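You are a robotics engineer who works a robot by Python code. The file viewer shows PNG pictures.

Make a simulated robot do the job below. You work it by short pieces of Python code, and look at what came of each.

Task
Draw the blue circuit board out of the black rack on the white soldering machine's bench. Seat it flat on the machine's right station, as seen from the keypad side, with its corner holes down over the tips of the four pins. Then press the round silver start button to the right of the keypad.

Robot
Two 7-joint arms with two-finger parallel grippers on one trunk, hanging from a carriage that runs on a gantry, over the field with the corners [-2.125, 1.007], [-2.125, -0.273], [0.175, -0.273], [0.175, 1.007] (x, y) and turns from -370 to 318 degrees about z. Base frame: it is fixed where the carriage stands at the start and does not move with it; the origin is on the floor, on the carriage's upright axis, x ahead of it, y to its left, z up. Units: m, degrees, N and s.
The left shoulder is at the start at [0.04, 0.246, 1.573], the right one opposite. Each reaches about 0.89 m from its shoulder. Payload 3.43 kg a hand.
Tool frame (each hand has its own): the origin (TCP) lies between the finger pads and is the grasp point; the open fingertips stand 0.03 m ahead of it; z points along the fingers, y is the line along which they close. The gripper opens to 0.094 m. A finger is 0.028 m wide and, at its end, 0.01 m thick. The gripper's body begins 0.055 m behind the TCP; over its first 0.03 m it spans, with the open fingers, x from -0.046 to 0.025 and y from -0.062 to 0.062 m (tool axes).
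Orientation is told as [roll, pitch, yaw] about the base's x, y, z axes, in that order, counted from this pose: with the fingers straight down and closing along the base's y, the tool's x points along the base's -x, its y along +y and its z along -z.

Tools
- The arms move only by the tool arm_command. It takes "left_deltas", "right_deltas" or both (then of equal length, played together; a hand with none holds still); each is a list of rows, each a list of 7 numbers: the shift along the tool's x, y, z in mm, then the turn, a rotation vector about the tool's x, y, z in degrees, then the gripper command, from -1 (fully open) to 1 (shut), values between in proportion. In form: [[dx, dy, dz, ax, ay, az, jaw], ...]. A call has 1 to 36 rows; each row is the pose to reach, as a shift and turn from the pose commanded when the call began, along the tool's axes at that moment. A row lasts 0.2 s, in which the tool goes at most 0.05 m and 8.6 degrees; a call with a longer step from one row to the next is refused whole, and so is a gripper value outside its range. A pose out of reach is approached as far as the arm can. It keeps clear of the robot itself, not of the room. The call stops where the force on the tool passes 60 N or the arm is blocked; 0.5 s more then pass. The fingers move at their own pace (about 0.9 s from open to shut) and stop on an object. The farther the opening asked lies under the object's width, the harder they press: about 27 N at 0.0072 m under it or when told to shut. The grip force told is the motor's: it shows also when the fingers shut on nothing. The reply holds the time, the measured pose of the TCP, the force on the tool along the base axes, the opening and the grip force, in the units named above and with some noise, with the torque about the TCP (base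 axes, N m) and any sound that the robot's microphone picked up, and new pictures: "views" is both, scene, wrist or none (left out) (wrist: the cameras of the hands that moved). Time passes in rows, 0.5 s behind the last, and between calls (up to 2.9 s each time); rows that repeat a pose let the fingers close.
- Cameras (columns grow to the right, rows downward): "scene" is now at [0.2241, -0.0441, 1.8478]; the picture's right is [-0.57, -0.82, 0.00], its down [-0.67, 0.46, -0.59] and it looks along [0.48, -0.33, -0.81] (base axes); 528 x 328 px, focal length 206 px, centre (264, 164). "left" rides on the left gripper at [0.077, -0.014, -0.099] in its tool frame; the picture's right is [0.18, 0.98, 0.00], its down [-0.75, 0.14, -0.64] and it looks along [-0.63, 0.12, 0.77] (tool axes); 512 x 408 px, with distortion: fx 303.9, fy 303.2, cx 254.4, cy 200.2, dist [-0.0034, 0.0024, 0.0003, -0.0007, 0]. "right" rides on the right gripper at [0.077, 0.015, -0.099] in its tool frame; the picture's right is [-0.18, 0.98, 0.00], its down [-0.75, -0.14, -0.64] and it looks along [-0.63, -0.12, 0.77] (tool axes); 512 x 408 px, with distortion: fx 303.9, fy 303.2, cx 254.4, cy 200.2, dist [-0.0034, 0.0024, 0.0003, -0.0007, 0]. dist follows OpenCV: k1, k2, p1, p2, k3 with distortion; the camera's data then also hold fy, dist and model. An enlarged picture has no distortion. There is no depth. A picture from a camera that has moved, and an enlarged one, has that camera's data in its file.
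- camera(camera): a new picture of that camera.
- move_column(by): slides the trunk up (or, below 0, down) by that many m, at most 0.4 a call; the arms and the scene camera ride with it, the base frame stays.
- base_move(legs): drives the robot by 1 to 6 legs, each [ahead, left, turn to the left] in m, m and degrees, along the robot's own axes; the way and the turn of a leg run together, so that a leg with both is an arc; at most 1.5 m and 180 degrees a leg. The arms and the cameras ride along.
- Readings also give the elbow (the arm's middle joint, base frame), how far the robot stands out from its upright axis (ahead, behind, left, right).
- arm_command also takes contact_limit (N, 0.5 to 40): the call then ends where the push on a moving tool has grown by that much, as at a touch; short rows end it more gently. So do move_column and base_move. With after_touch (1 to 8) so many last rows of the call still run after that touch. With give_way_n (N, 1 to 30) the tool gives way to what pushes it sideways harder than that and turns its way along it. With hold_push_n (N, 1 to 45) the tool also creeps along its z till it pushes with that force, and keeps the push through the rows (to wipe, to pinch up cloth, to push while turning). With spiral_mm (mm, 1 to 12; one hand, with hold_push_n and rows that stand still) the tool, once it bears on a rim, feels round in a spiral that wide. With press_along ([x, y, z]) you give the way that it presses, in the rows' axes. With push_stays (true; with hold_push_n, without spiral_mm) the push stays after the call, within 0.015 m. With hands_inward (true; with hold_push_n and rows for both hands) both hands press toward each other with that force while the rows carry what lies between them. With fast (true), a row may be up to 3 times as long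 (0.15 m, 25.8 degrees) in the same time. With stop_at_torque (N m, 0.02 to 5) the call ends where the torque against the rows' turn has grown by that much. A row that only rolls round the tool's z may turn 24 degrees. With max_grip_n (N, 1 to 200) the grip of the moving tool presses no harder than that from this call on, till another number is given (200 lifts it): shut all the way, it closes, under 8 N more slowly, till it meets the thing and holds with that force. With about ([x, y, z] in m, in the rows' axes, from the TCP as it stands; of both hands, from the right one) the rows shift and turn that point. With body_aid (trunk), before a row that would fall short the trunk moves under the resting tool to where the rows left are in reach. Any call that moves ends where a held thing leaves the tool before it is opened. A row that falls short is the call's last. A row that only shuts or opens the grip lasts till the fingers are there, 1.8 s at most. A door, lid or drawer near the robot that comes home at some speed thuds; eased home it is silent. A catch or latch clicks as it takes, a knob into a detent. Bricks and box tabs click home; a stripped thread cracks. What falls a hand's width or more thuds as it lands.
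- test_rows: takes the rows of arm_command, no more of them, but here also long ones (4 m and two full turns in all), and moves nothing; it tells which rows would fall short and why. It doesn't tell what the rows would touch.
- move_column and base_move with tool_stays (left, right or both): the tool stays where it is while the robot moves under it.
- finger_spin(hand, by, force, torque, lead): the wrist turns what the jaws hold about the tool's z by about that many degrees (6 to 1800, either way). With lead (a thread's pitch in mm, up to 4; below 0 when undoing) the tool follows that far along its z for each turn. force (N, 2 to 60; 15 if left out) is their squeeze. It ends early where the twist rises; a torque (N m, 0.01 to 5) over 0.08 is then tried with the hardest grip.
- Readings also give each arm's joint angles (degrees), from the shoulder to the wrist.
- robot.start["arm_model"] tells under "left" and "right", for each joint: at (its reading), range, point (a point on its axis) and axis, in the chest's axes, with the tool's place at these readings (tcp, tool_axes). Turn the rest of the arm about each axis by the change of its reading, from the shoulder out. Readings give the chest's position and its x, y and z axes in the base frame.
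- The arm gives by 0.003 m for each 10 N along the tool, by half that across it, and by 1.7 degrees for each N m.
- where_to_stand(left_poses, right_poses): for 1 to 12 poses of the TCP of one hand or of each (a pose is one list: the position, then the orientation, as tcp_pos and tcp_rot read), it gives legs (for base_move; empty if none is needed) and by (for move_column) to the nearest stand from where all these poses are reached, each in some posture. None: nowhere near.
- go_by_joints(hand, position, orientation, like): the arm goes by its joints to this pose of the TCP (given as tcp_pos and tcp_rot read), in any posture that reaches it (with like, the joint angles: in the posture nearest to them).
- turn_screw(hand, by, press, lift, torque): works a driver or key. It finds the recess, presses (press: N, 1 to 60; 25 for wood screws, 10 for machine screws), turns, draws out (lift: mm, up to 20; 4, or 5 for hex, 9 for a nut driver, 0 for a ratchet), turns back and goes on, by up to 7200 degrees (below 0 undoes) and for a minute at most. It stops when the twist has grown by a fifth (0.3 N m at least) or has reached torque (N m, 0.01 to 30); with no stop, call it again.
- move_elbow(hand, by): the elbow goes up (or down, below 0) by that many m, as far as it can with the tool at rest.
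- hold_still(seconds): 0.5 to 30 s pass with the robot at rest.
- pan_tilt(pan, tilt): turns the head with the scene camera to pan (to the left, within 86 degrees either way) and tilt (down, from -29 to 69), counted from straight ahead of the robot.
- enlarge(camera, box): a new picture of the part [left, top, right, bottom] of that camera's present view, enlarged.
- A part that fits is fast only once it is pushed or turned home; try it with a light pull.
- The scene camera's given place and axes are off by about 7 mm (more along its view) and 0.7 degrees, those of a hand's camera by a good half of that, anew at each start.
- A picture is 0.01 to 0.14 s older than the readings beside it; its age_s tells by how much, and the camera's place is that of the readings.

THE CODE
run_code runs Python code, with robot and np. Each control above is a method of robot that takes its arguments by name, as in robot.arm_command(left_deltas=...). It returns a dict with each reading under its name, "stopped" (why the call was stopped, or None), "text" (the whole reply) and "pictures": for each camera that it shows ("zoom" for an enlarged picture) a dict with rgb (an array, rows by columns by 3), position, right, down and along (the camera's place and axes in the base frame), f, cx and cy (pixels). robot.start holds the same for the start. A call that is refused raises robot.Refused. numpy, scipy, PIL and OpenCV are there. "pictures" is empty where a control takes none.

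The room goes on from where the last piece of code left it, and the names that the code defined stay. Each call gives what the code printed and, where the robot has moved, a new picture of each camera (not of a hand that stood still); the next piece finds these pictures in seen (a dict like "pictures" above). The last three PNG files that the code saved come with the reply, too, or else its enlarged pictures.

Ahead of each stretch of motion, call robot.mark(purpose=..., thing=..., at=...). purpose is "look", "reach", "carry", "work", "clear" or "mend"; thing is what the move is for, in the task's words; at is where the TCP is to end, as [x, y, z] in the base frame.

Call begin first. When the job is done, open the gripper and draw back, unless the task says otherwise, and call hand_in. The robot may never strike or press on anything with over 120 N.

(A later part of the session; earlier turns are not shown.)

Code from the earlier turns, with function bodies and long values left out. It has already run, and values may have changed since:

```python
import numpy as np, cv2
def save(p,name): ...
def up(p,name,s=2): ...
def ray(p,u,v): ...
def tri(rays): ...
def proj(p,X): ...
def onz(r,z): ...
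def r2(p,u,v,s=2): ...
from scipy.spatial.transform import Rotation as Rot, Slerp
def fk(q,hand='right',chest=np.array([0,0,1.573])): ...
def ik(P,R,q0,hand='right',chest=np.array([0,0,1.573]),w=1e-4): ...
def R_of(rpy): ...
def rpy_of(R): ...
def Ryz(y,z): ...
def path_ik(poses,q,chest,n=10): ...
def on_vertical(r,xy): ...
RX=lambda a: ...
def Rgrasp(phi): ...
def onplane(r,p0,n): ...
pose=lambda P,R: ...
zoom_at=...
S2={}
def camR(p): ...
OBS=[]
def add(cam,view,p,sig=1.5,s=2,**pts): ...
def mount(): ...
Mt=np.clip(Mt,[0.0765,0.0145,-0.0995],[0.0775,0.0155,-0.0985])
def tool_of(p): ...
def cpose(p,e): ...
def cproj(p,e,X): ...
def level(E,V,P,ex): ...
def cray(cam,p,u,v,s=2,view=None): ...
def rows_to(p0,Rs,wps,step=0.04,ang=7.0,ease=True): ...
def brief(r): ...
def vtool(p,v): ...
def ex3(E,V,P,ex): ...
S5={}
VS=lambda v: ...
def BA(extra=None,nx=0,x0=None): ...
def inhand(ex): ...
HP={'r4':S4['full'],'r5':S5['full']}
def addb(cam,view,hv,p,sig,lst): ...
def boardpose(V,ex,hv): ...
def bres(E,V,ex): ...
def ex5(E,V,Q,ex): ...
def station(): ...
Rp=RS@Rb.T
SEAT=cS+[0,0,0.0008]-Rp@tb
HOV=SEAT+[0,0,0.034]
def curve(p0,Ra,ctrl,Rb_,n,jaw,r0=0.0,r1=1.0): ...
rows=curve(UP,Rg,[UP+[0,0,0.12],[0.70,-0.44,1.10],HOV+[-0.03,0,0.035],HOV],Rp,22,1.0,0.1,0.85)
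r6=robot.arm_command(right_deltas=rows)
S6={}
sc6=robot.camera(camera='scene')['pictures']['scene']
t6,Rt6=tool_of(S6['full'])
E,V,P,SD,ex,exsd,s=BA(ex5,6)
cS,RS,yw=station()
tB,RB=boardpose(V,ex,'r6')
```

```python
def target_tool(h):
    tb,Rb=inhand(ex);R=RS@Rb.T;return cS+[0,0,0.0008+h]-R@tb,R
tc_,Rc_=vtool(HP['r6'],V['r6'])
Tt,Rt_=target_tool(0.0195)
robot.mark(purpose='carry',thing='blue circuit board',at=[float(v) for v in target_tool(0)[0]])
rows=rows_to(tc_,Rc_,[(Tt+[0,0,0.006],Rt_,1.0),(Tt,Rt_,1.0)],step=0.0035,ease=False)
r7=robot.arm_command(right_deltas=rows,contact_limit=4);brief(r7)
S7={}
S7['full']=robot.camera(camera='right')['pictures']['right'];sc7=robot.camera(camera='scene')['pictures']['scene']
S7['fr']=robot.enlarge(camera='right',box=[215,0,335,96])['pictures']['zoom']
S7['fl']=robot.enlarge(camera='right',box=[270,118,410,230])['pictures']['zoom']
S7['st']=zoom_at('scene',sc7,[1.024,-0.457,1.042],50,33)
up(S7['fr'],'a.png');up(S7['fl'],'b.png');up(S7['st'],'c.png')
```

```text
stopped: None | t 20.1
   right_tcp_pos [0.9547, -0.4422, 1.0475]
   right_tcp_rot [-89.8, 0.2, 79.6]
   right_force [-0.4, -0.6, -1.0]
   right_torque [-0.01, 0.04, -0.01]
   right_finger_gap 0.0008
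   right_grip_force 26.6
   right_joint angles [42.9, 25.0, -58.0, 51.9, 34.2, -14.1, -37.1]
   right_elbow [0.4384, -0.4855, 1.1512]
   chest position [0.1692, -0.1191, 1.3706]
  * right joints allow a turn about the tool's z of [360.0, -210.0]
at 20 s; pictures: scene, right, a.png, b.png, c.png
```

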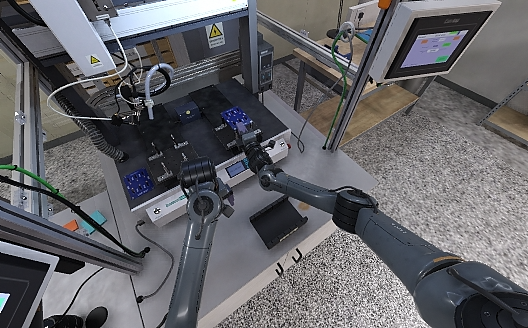

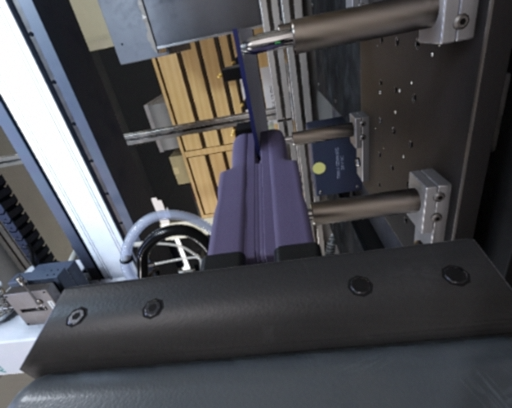

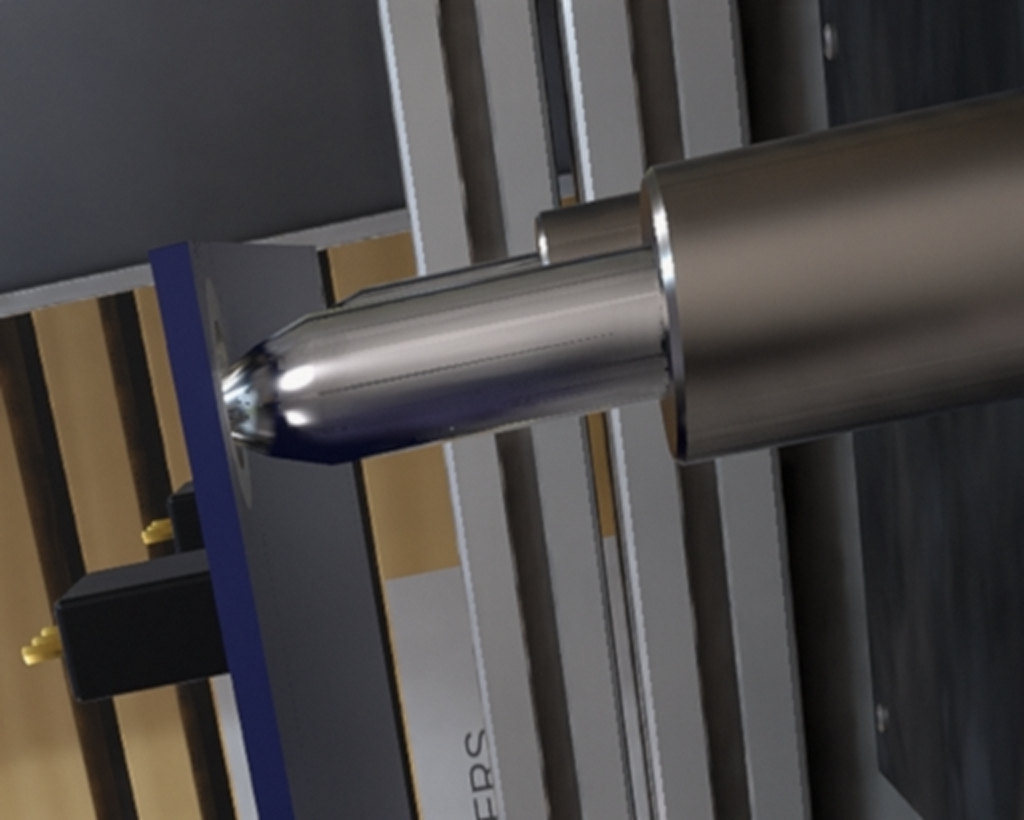

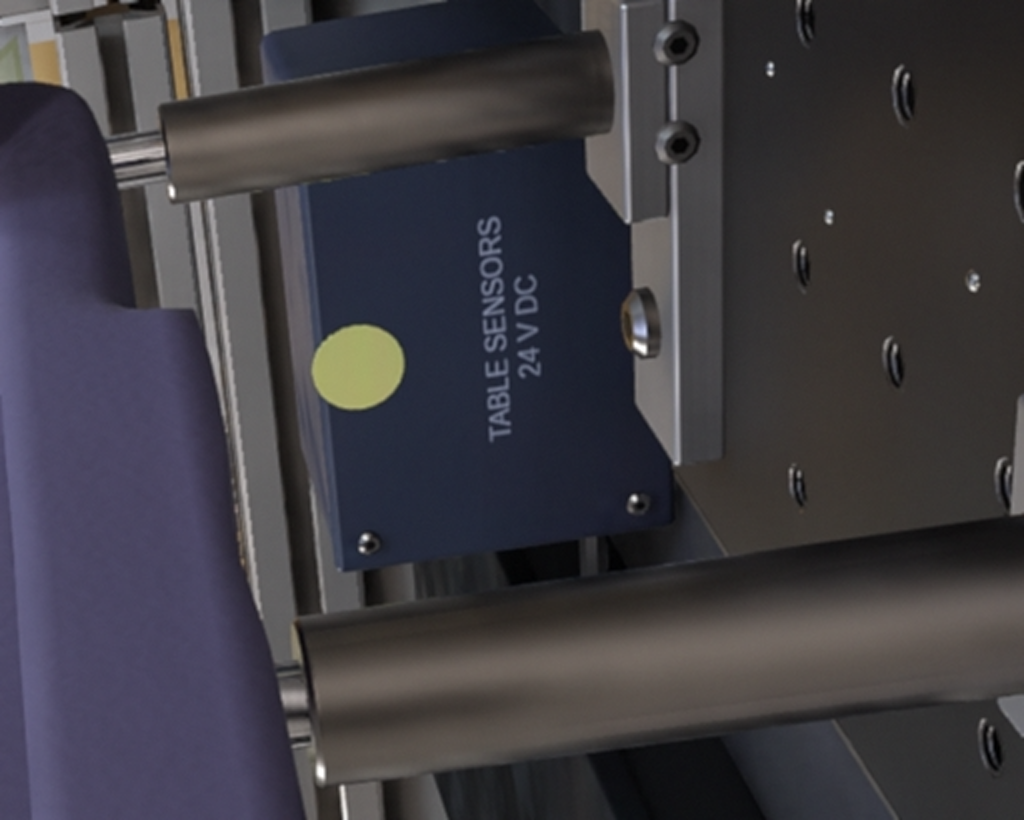

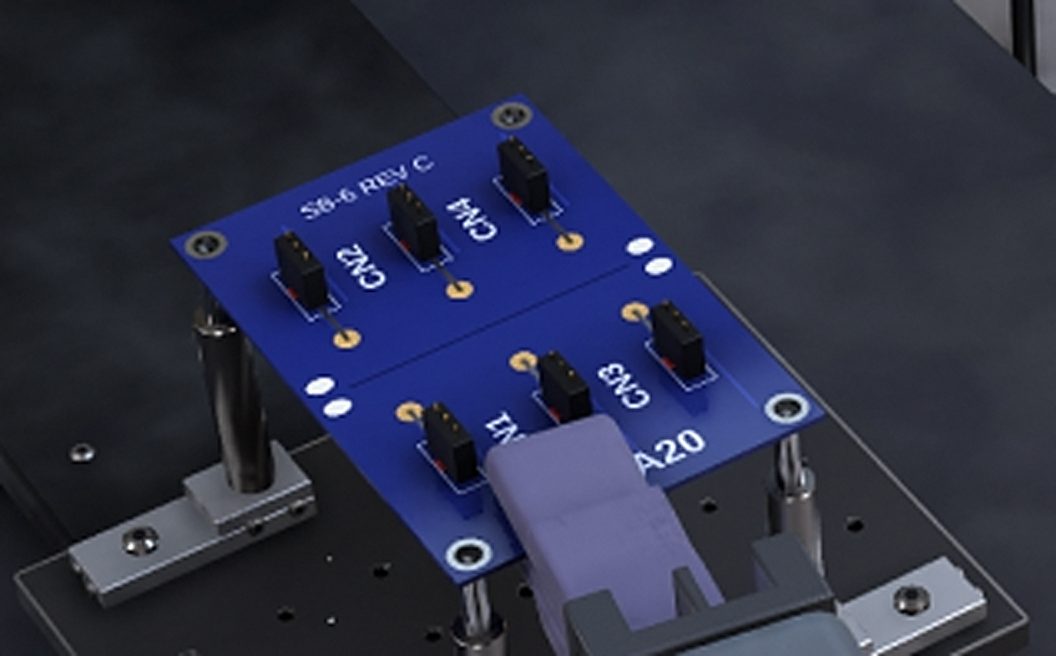

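```python
add('right','r7',S7['fr'],sig=3,hFR=(664,314))
add('right','r7',S7['fl'],sig=2.5,hBL=(168,152),hFL=(308,701))
add('scene','s7',S7['st'],sig=2,sBL=(140,541),sFR=(911,599),pBL=(15,577),pFR=(1029,617))
HP['r7']=S7['full']
addb('scene','s7','r7',S7['st'],1.2,[((59,39,.8),(205,245)),((59,-39,.8),(511,116)),((-59,-39,.8),(787,409)),((-59,39,.8),(468,555))])
E,V,P,SD,ex,exsd,s=BA(ex5,6)
cS,RS,yw=station();tB,RB=boardpose(V,ex,'r7');print(cS,yw,'board',tB,Rot.from_matrix(RB).as_rotvec(degrees=True))
off=[]
for k,(a,b) in dict(FL=(-59,39),FR=(-59,-39),BL=(59,39),BR=(59,-39)).items():
    h=tB+RB@np.array([a,b,-.8])*1e-3;off.append((h-P['h'+k])*1000);print(k,off[-1].round(2))
assert np.abs(np.array(off)[:,:2]).max()<1.0
tc_,Rc_=vtool(HP['r7'],V['r7']);Tt,Rt_=target_tool(-0.0003)
mid=Tt.copy();mid[2]=tc_[2]-0.002
rows=rows_to(tc_,Rc_,[(mid,Rt_,1.0),(Tt,Rt_,1.0)],step=0.0025)
rows+=[rows[-1]]
r8=robot.arm_command(right_deltas=rows,contact_limit=5);brief(r8)
S8={}
S8['full']=robot.camera(camera='right')['pictures']['right'];sc8=robot.camera(camera='scene')['pictures']['scene']
S8['fr']=robot.enlarge(camera='right',box=[170,0,320,120])['pictures']['zoom']
S8['st']=zoom_at('scene',sc8,[1.024,-0.457,1.03],50,33)
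up(S8['fr'],'a.png');up(S8['st'],'b.png')
```

```text
rms 0.583774113824663 bad [('s1', 'NLt', array([0.9, 3.2])), ('r6', 'tBL', array([-2.7, -0. ]))] fg [-0.3062  1.1042  0.0996]
scene [ 8.19 -5.09 -0.51  0.17 -0.07  0.06] [1.22 1.18 0.88 0.07 0.07 0.06]
right [-4.31  0.63 -1.17  0.52 -0.02  0.09] [0.21 0.38 0.56 0.07 0.06 0.06]
[ 1.0274 -0.4586  1.0278] 0.05828044914362046 board [ 1.028  -0.4591  1.0479] [-0.0387  0.1437 -0.081 ]
FL [ 0.83 -0.52 19.28]
FR [ 0.44 -0.36 19.39]
BL [ 0.78 -0.72 19.07]
BR [ 0.61 -0.63 19.25]
stopped: None | t 22.4
   right_tcp_pos [0.9545, -0.4431, 1.0283]
   right_tcp_rot [-90.4, -0.2, 80.0]
   right_force [3.0, 0.2, 1.2]
   right_torque [0.01, -0.03, -0.06]
   right_finger_gap 0.0008
   right_grip_force 27.3
   right_joint angles [42.6, 22.4, -58.1, 46.5, 35.5, -10.2, -35.8]
   right_elbow [0.4429, -0.4701, 1.1441]
   chest position [0.1696, -0.1191, 1.3706]
  * right joints allow a turn about the tool's z of [360.0, -210.0]
at 22 s; pictures: scene, right, a.png, b.png
```

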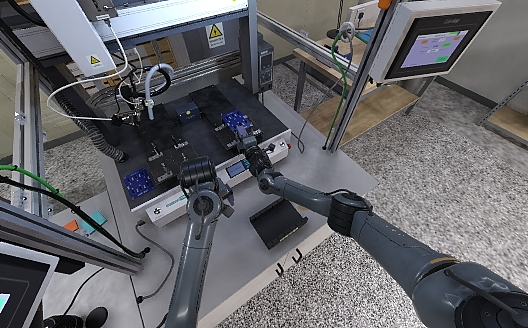

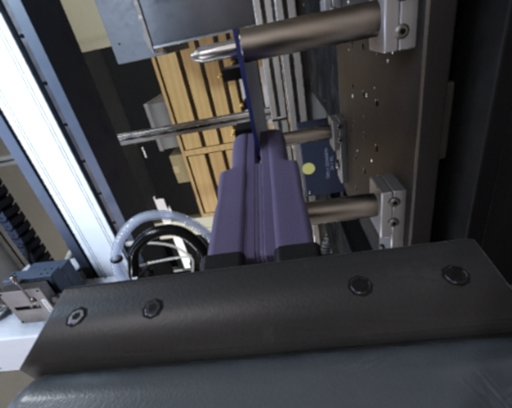

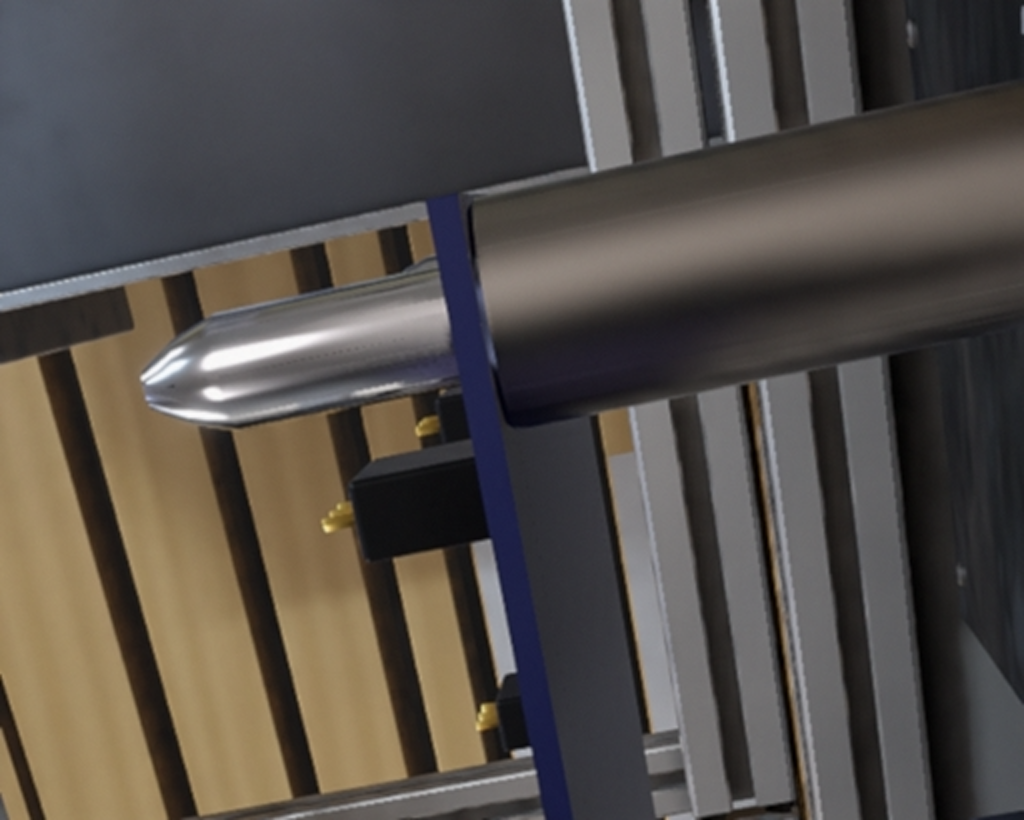

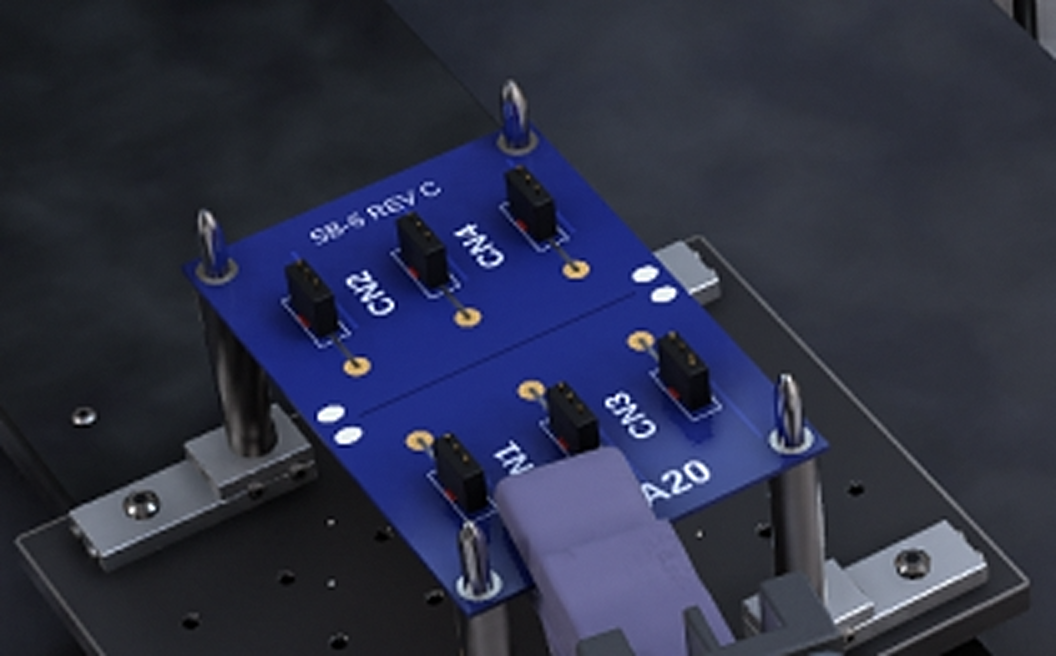

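```python
Ts,Rs_=Tt,Rt_
BACK=Ts-0.05*Rs_[:,2]
robot.mark(purpose='clear',thing='blue circuit board',at=[float(v) for v in BACK])
rows=[[0,0,0,0,0,0,0.6]]+rows_to(Ts,Rs_,[(BACK,Rs_,0.6)],step=0.018)
r9=robot.arm_command(right_deltas=rows);brief(r9)
S9={}
S9['full']=robot.camera(camera='right')['pictures']['right'];sc9=robot.camera(camera='scene')['pictures']['scene']
S9['fr']=robot.enlarge(camera='right',box=[170,0,390,176])['pictures']['zoom']
S9['st']=zoom_at('scene',sc9,[1.024,-0.457,1.03],50,33)
S9['w']=robot.enlarge(camera='scene',box=[230,60,370,170])['pictures']['zoom']
up(S9['fr'],'a.png');up(S9['st'],'b.png');up(S9['w'],'c.png')
```

```text
stopped: None | t 24.5
   right_tcp_pos [0.9055, -0.4356, 1.0274]
   right_tcp_rot [-90.3, -0.1, 79.8]
   right_force [0.4, 0.4, -0.2]
   right_torque [-0.01, 0.0, -0.01]
   right_finger_gap 0.0191
   right_grip_force 0.0
   right_joint angles [35.7, 29.4, -58.6, 63.4, 40.4, -16.7, -40.1]
   right_elbow [0.4019, -0.5079, 1.1258]
   chest position [0.1692, -0.1191, 1.3706]
  * right joints allow a turn about the tool's z of [270.0, -190.0]
at 25 s; pictures: scene, right, a.png, b.png, c.png
```

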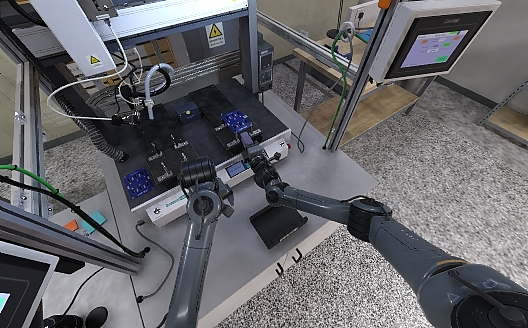

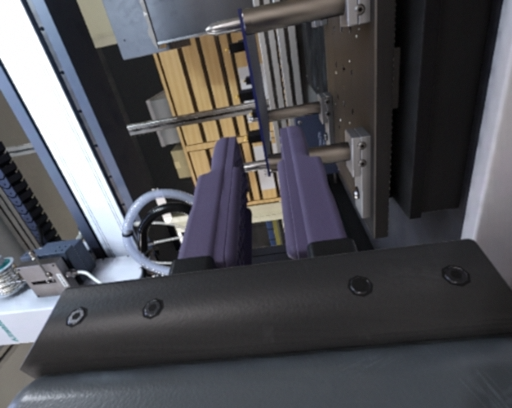

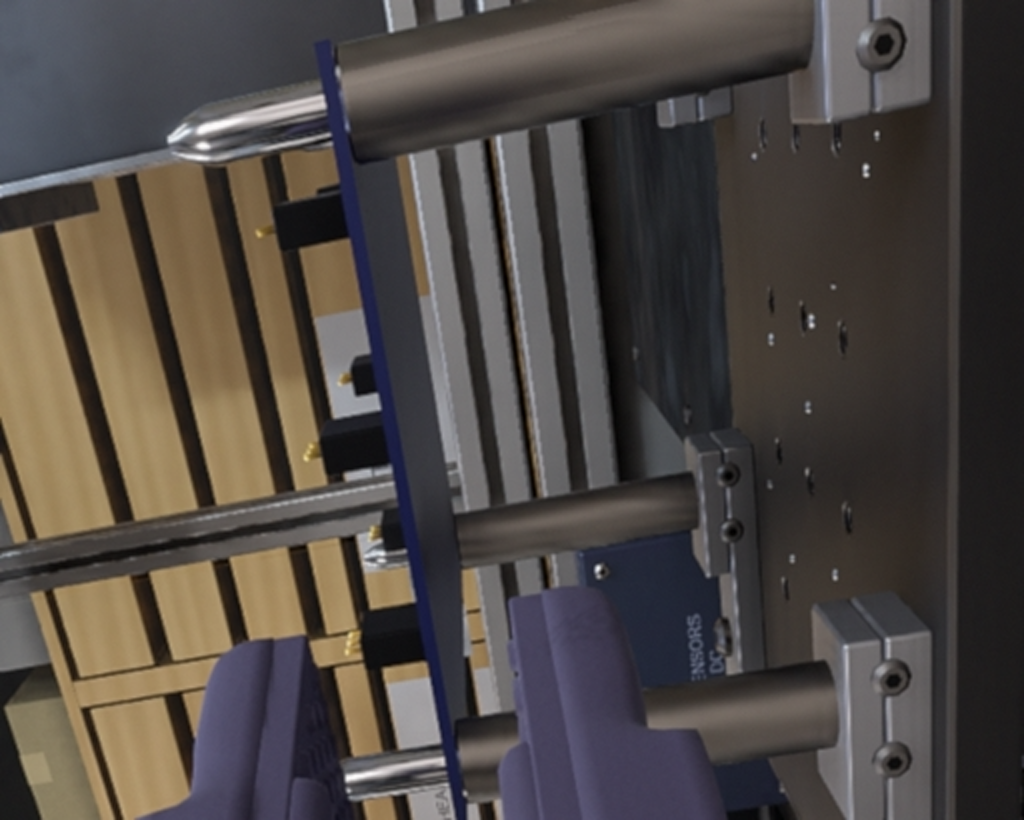

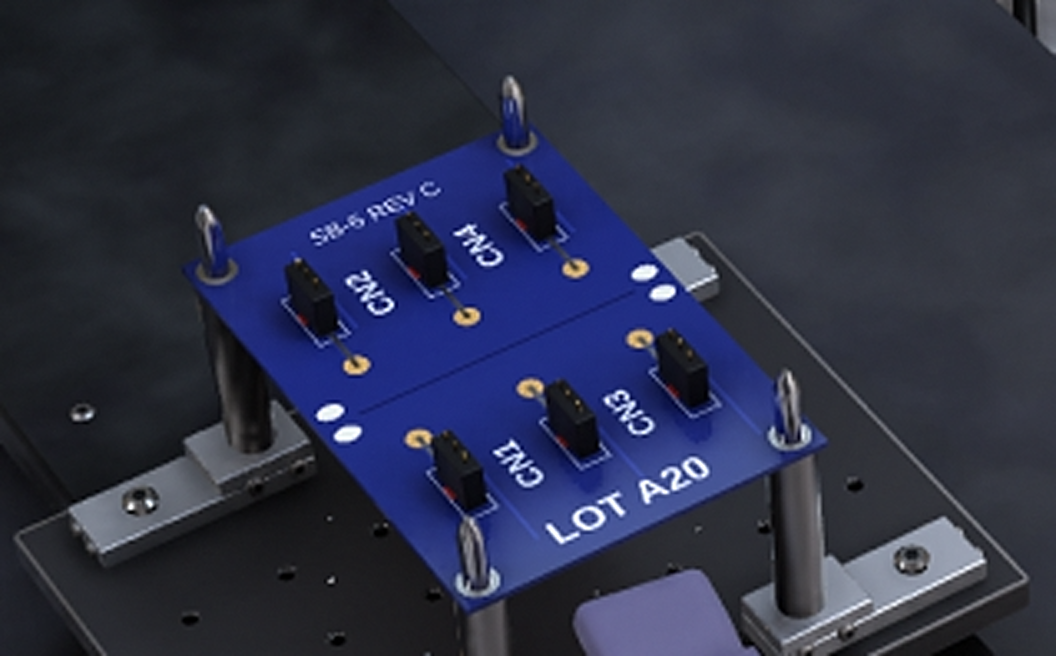

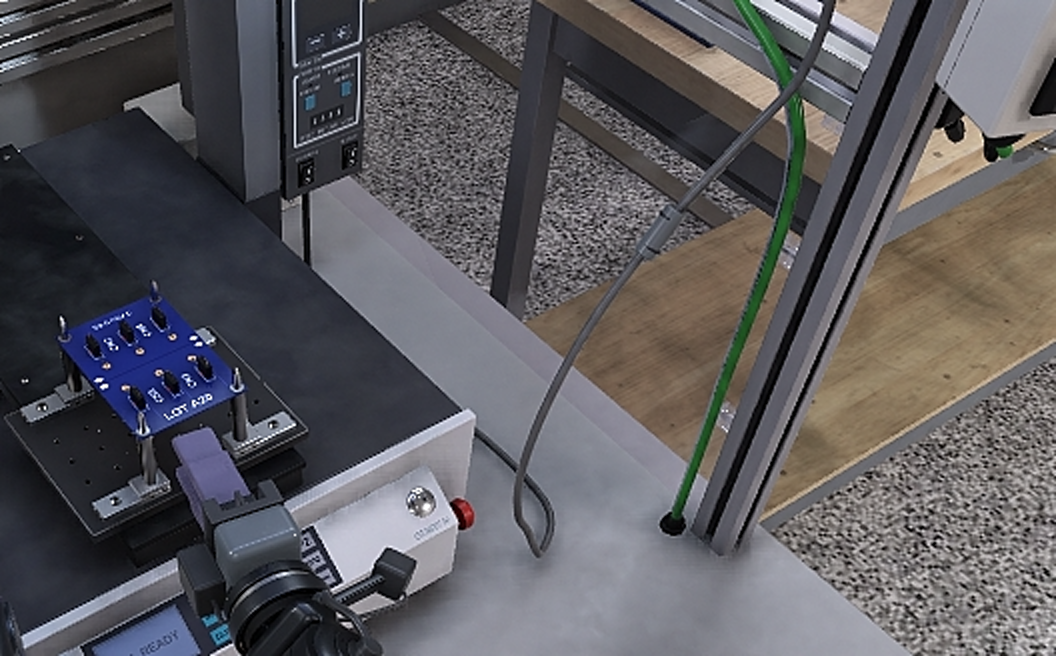

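```python
# cable: scene curve against the hand camera's curve
cv=np.array([(2,70),(30,97),(52,128),(68,165),(77,205),(75,235),(70,255)],float)
cvs=np.concatenate([np.linspace(cv[i],cv[i+1],20) for i in range(len(cv)-1)])
CAB=[]
for px in [(518,500),(535,430),(565,365),(610,295),(660,232)]:
    best=min((tri([cray('scene',S9['w'],*px),cray('right',S5['full'],*c,s=1)]) for c in cvs),key=lambda t:t[1][0]);print(best);CAB.append(best[0])
print('wall top',tri([cray('scene',S2['button'],763,76),cray('right',S5['btn'],146,691)]))
sl_=P['eT']-P['eF'];sl_[1]=0;sl_/=np.linalg.norm(sl_);nB=np.array([-sl_[2],0,sl_[0]]);print('normal',nB,'cap height',(P['btn']-P['eF'])@nB)
RZ=lambda a:Rot.from_euler('z',a,degrees=True).as_matrix()
a=np.radians(46);Rbt=RZ(-22)@Ryz([0,0,-1],[np.cos(a),0,-np.sin(a)]);print(Rbt.T@nB)
cpt=np.array([-0.011,0.005,0.03])
TOUCH=P['btn']-Rbt@cpt;PREB=TOUCH+0.02*nB;print(TOUCH,PREB)
t9,Rt9=tool_of(S9['full']);print(t9,BACK)
rows=curve(BACK,Rs_,[BACK+[-0.04,-0.06,0],PREB+0.06*nB,PREB],Rbt,12,1.0,0.0,0.9)
for r_ in rows:
    p=BACK+Rs_@np.array(r_[:3])*1e-3;R=Rs_@Rot.from_rotvec(r_[3:6],degrees=True).as_matrix()
    print(p.round(3),'tip',(p+0.03*R[:,2]).round(3),'cam',(p+R@Mt).round(3),'body low',(p+R@[0,0.062,-0.055]).round(3),'cable',min(np.linalg.norm(p+R@Mt-c) for c in CAB).round(3))
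print(robot.test_rows(right_deltas=rows+rows_to(BACK,Rs_,[(TOUCH-0.01*nB,Rbt,1)])[-1:])['text'])
```

```text
(array([ 0.868 , -0.7066,  0.8687]), [1.2, 1.2])
(array([ 0.8551, -0.694 ,  0.9694]), [0.1, 0.1])
(array([ 0.8533, -0.7098,  1.029 ]), [0.2, 0.2])
(array([ 0.8494, -0.7365,  1.0836]), [0.2, 0.2])
(array([ 0.845 , -0.7662,  1.1265]), [0.9, 0.9])
wall top (array([ 0.9254, -0.6983,  0.9256]), [0.4, 0.4])
normal [-0.5301  0.      0.8479] cap height 0.0036650452753822756
[ 0.1986 -0.2355 -0.9514]
[ 0.879  -0.629   0.9141] [ 0.8684 -0.629   0.9311]
[ 0.9036 -0.4337  1.0275] [ 0.9032 -0.4331  1.0283]
[ 0.898 -0.442  1.028] tip [ 0.927 -0.447  1.027] cam [ 0.786 -0.499  1.017] body low [ 0.841 -0.431  0.968] cable 0.212
[ 0.89  -0.455  1.027] tip [ 0.92  -0.461  1.024] cam [ 0.777 -0.511  1.021] body low [ 0.831 -0.443  0.97 ] cable 0.205
[ 0.882 -0.473  1.024] tip [ 0.911 -0.48   1.018] cam [ 0.768 -0.527  1.025] body low [ 0.819 -0.458  0.972] cable 0.196
[ 0.874 -0.495  1.019] tip [ 0.902 -0.502  1.011] cam [ 0.759 -0.546  1.029] body low [ 0.807 -0.477  0.973] cable 0.186
[ 0.867 -0.518  1.012] tip [ 0.894 -0.525  1.001] cam [ 0.752 -0.567  1.032] body low [ 0.797 -0.498  0.973] cable 0.175
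[ 0.861 -0.542  1.003] tip [ 0.887 -0.55   0.99 ] cam [ 0.747 -0.589  1.032] body low [ 0.788 -0.519  0.972] cable 0.161
[ 0.857 -0.566  0.993] tip [ 0.881 -0.574  0.977] cam [ 0.745 -0.612  1.031] body low [ 0.781 -0.541  0.969] cable 0.146
[ 0.854 -0.589  0.981] tip [ 0.877 -0.597  0.963] cam [ 0.745 -0.633  1.027] body low [ 0.778 -0.561  0.964] cable 0.133
[ 0.855 -0.608  0.967] tip [ 0.876 -0.615  0.947] cam [ 0.748 -0.65   1.02 ] body low [ 0.778 -0.578  0.957] cable 0.121
[ 0.858 -0.621  0.953] tip [ 0.878 -0.629  0.932] cam [ 0.754 -0.663  1.011] body low [ 0.781 -0.591  0.947] cable 0.111
[ 0.863 -0.628  0.94 ] tip [ 0.883 -0.635  0.918] cam [ 0.761 -0.67   1.001] body low [ 0.787 -0.597  0.936] cable 0.102
[ 0.868 -0.629  0.931] tip [ 0.888 -0.637  0.909] cam [ 0.766 -0.671  0.992] body low [ 0.792 -0.598  0.928] cable 0.095
every row is in reach
at 25 s; pictures: scene
```

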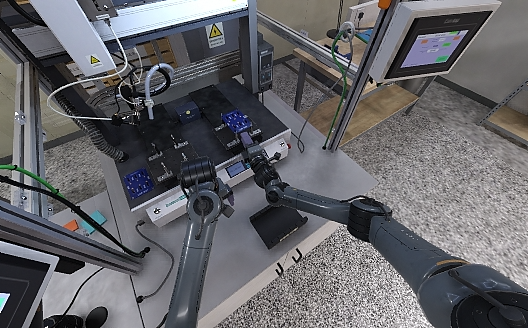

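```python
robot.mark(purpose='reach',thing='round silver start button',at=[float(v) for v in TOUCH])
r10=robot.arm_command(right_deltas=rows);brief(r10)
SA={}
SA['full']=robot.camera(camera='right')['pictures']['right'];scA=robot.camera(camera='scene')['pictures']['scene']
tA,RtA=tool_of(SA['full']);print(tA,PREB)
SA['b']=zoom_at('right',SA['full'],P['btn'],180,144)
SA['s']=robot.enlarge(camera='scene',box=[222,128,302,178])['pictures']['zoom']
print('button expected at',cproj(SA['b'],E['right'],P['btn'])*2,cproj(SA['s'],E['scene'],P['btn'])*2)
up(SA['b'],'a.png');up(SA['s'],'b.png')
```

```text
stopped: None | t 27.3
   right_tcp_pos [0.8704, -0.6311, 0.9317]
   right_tcp_rot [-44.4, -0.2, 68.5]
   right_force [-1.0, -0.5, 0.0]
   right_torque [0.01, -0.01, 0.04]
   right_finger_gap 0.0
   right_grip_force 21.0
   right_joint angles [40.4, 39.5, -37.9, 51.2, -21.4, -32.2, -20.6]
   right_elbow [0.406, -0.5641, 1.181]
   chest position [0.1693, -0.119, 1.3705]
  * right joints allow a turn about the tool's z of [360.0, -230.0]
[ 0.8697 -0.6299  0.9313] [ 0.8684 -0.629   0.9311]
button expected at [554.5976 423.2745] [793.2104 211.1323]
at 27 s; pictures: scene, right, a.png, b.png
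```

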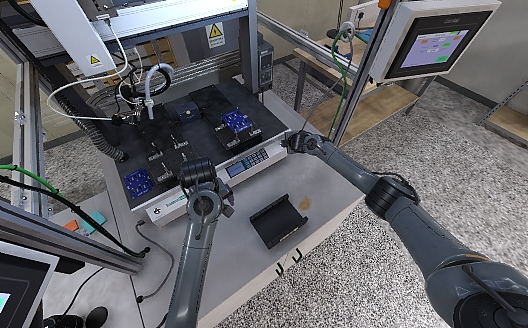

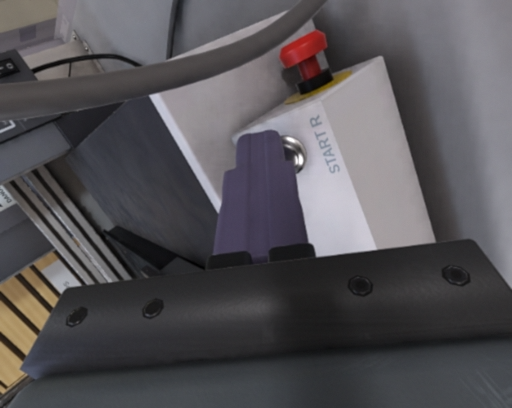

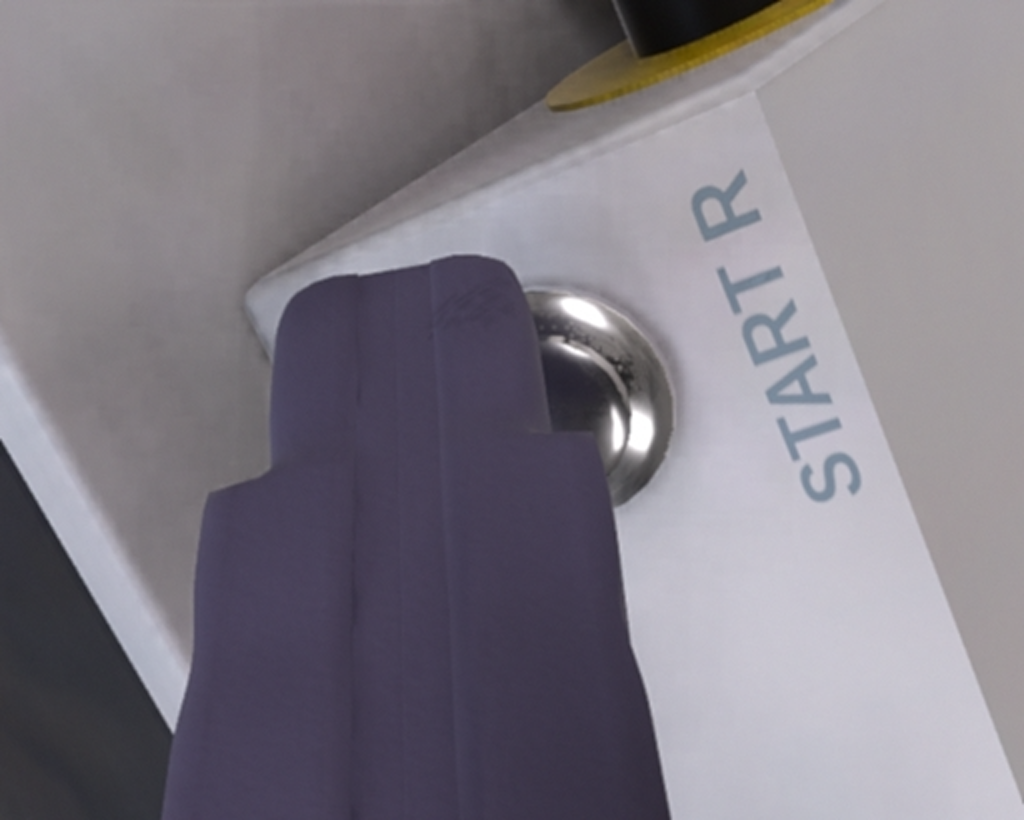

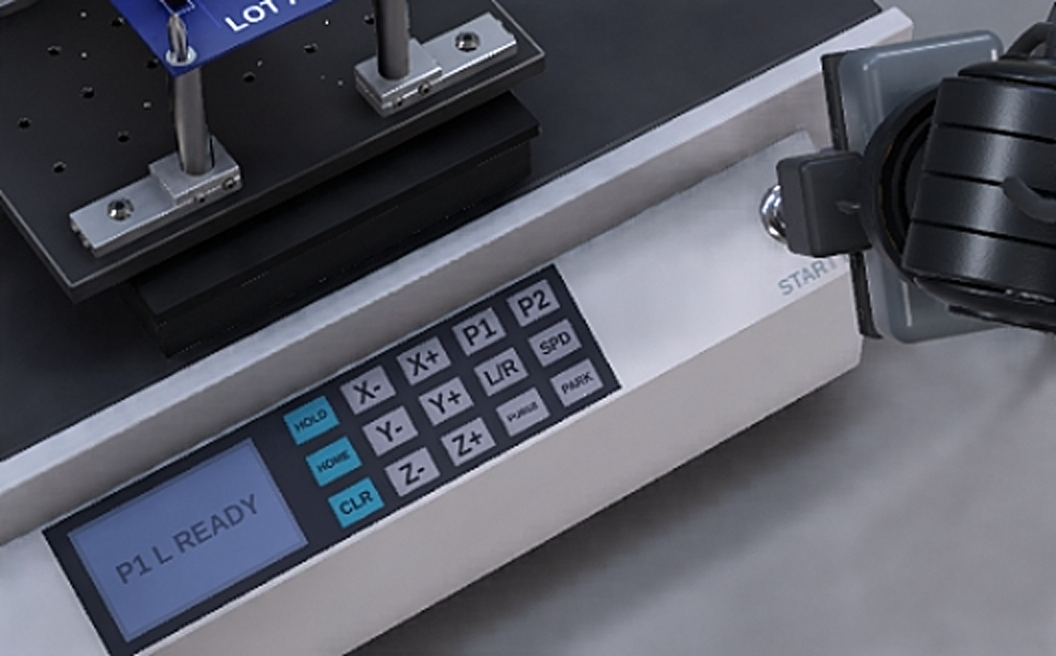

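```python
robot.mark(purpose='work',thing='round silver start button',at=[float(v) for v in TOUCH-0.003*nB])
dn=Rbt.T@(-nB)
depths=[4,9,14,17,19,20.5,22,23.2,24.4,25.6,26.8,28,29,0,-10]
rows=[[float(v) for v in dn*d]+[0,0,0,1.0] for d in depths]
r11=robot.arm_command(right_deltas=rows,contact_limit=10,after_touch=2);print(r11['text'])
SB=robot.enlarge(camera='scene',box=[205,100,317,180])['pictures']['zoom']
up(SB,'a.png')
```

```text
time_s: 30.5
left_tcp_pos: [0.6978, -0.1959, 1.0599]
left_tcp_rot: [0.0, 0.0, 0.2]
left_force: [-0.3, -0.8, 0.0]
left_torque: [-0.02, 0.0, 0.04]
left_finger_gap: 0.0937
left_grip_force: 0.0
left_joint angles: [38.3, -18.1, -35.8, 71.9, 23.4, -114.6, 17.1]
left_elbow: [0.4211, 0.0041, 1.1372]
right_tcp_pos: [0.8605, -0.6294, 0.9463]
right_tcp_rot: [-44.4, -0.2, 68.4]
right_force: [0.3, -0.8, -0.4]
right_torque: [0.0, 0.01, -0.02]
right_finger_gap: 0.0
right_grip_force: 21.5
right_joint angles: [38.1, 42.4, -36.1, 57.9, -23.7, -35.1, -18.0]
right_elbow: [0.3921, -0.5788, 1.1796]
right joints allow a turn about the tool's z of: [360.0, -230.0]
a touch in row 9; it went on from row 14
trunk travel left (down, up): [-0.524, 0.257]
robot x, y, heading: [0.1659, -0.12, 0.0]
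stands out: [0.72, 0.094, 0.318, 0.578]
chest position: [0.1692, -0.119, 1.3705]
chest axes: [[1.0, 0.0035, 0.0], [-0.0035, 1.0, 0.0], [0.0, 0.0, 1.0]]
head pan, tilt: [-34.5, 54.1]
heard: click
at 30 s; pictures: scene, right, a.png
```

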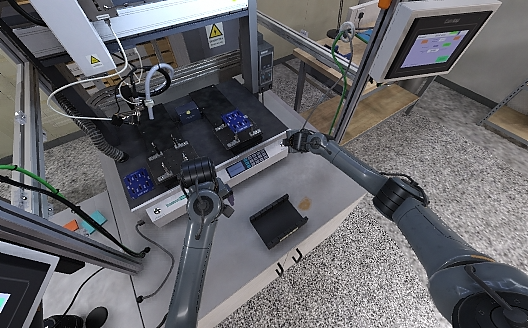

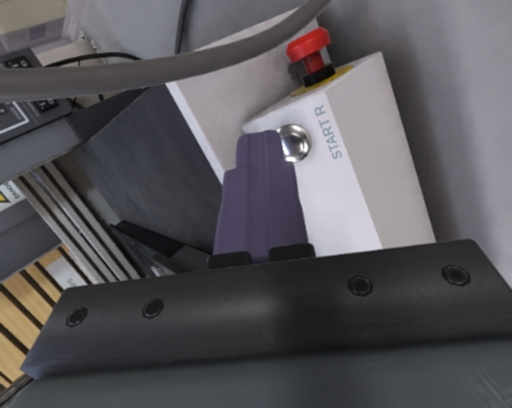

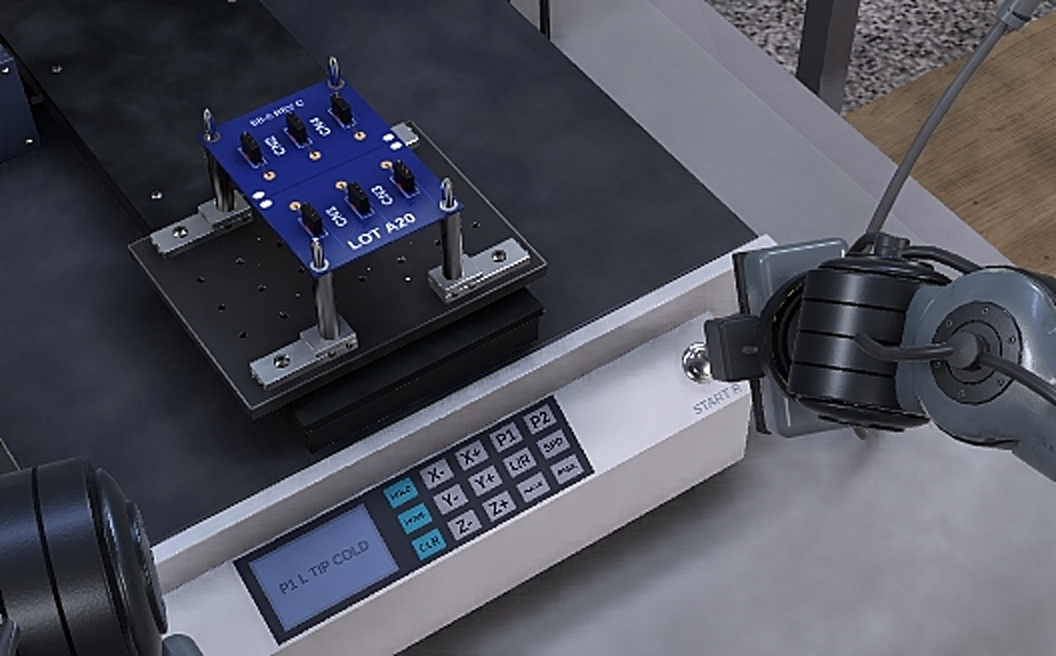

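```python
tC,RtC=tool_of(robot.camera(camera='right')['pictures']['right'])
END=tC+np.array([-0.15,0.05,0.08])
robot.mark(purpose='clear',thing='round silver start button',at=[float(v) for v in END])
rows=rows_to(tC,RtC,[(END,RtC,-1.0)],step=0.035)
rows[0][6]=1.0
tr=robot.test_rows(right_deltas=rows)['text'];print(tr)
assert 'every row' in tr
r12=robot.arm_command(right_deltas=rows);brief(r12)
scC=robot.camera(camera='scene')['pictures']['scene']
up(zoom_at('scene',scC,[1.024,-0.457,1.03],56,35),'a.png')
up(robot.enlarge(camera='scene',box=[220,135,300,185])['pictures']['zoom'],'b.png')
zz=robot.enlarge(camera='scene',box=[110,70,400,255])['pictures']['zoom'];up(zz,'c.png')
print({k:(cproj(zz,E['scene'],P[k])*2).round() for k in ('NLt','NRt','FLt','FRt')})
```

```text
every row is in reach
stopped: None | t 32.4
   right_tcp_pos [0.7092, -0.5789, 1.0273]
   right_tcp_rot [-44.1, 0.3, 68.3]
   right_force [-0.2, -0.3, 0.9]
   right_torque [0.02, -0.04, 0.0]
   right_finger_gap 0.0934
   right_grip_force 0.1
   right_joint angles [11.9, 63.6, -20.6, 106.3, -41.5, -50.4, 13.3]
   right_elbow [0.2712, -0.665, 1.2199]
   chest position [0.1692, -0.119, 1.3705]
  * right joints allow a turn about the tool's z of [290.0, -200.0]
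{'NLt': array([577., 627.]), 'NRt': array([717., 527.]), 'FLt': array([508., 523.]), 'FRt': array([641., 437.])}
at 32 s; pictures: scene, right, a.png, b.png, c.png
```

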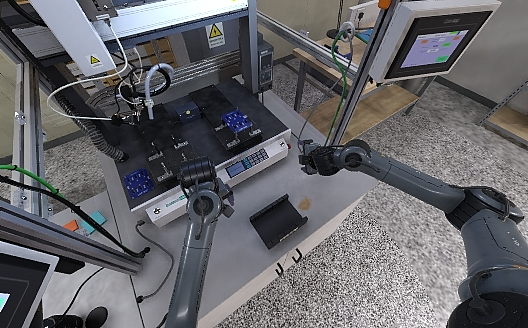

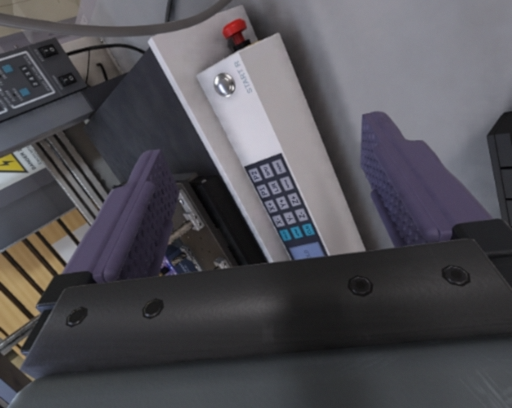

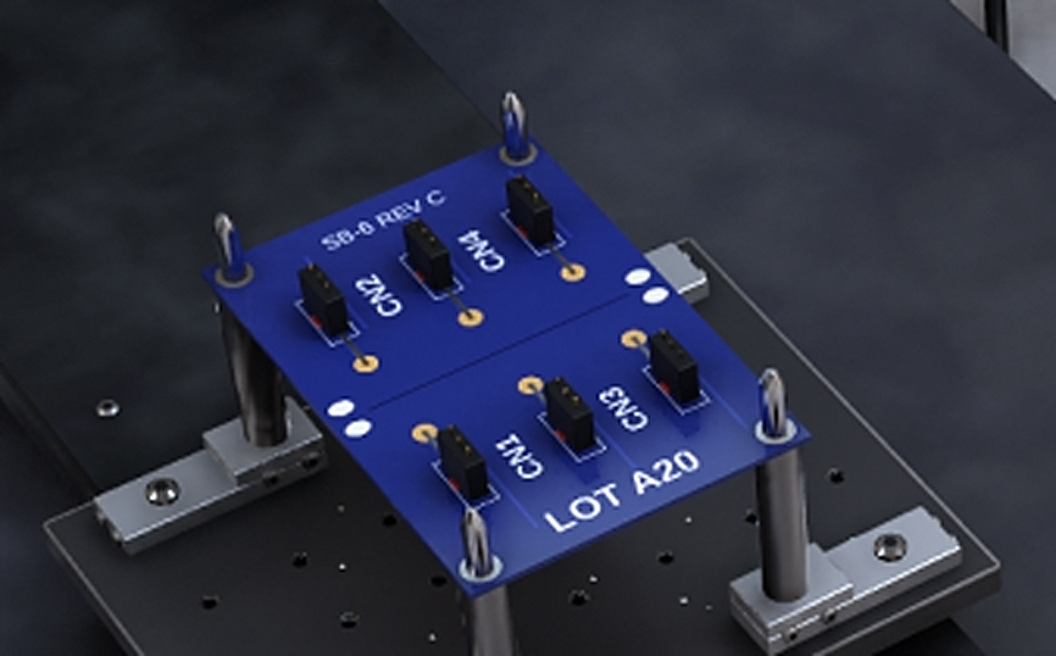

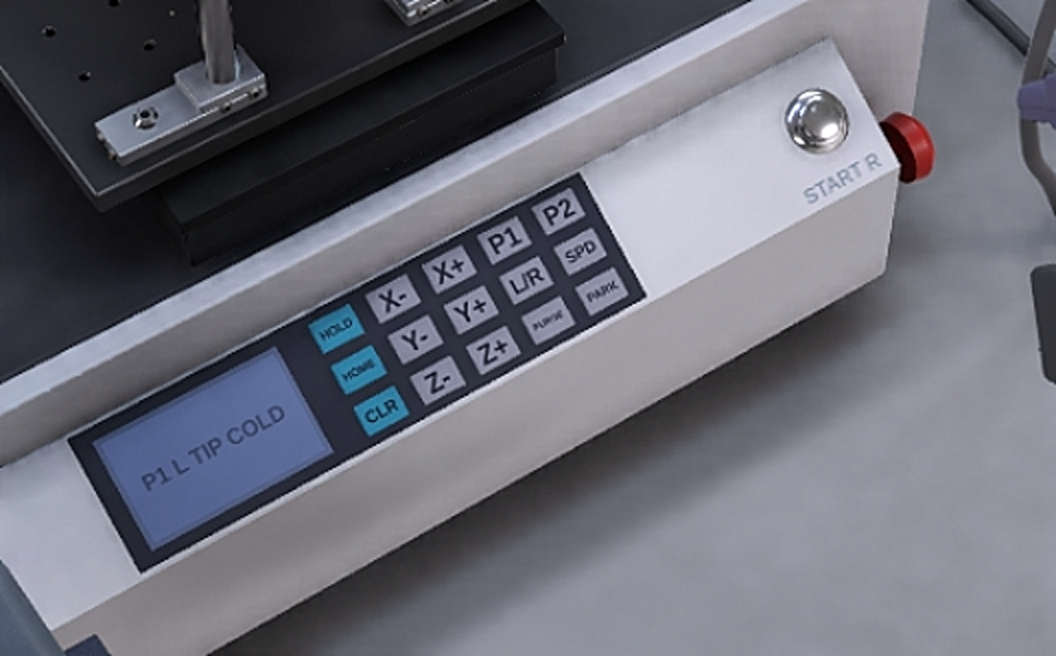

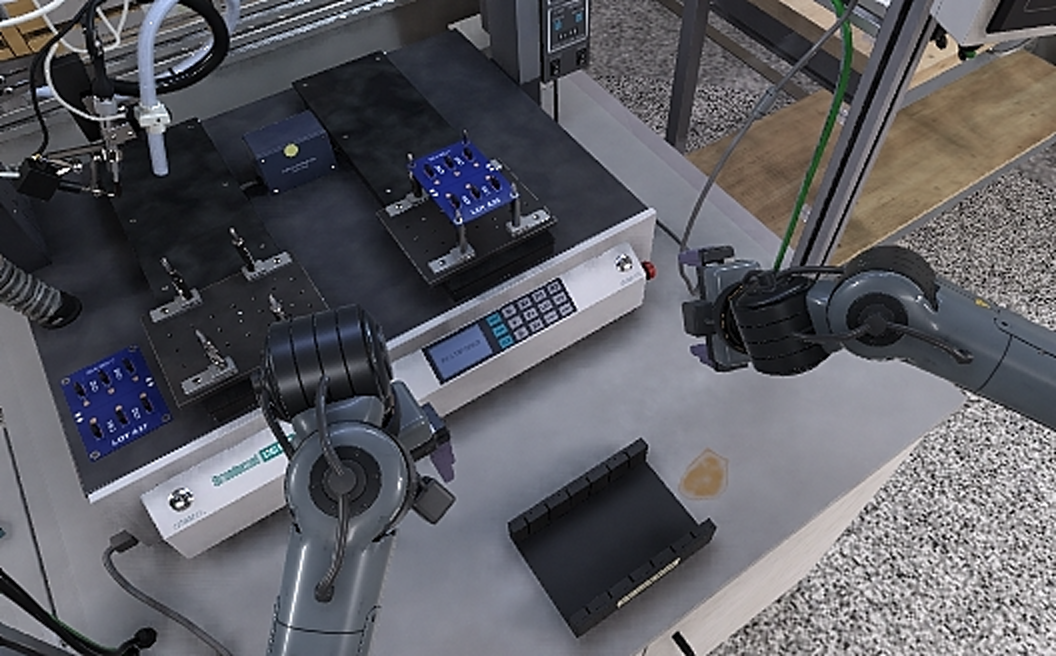

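Request:
hand_in()

```text
Handed in.
```

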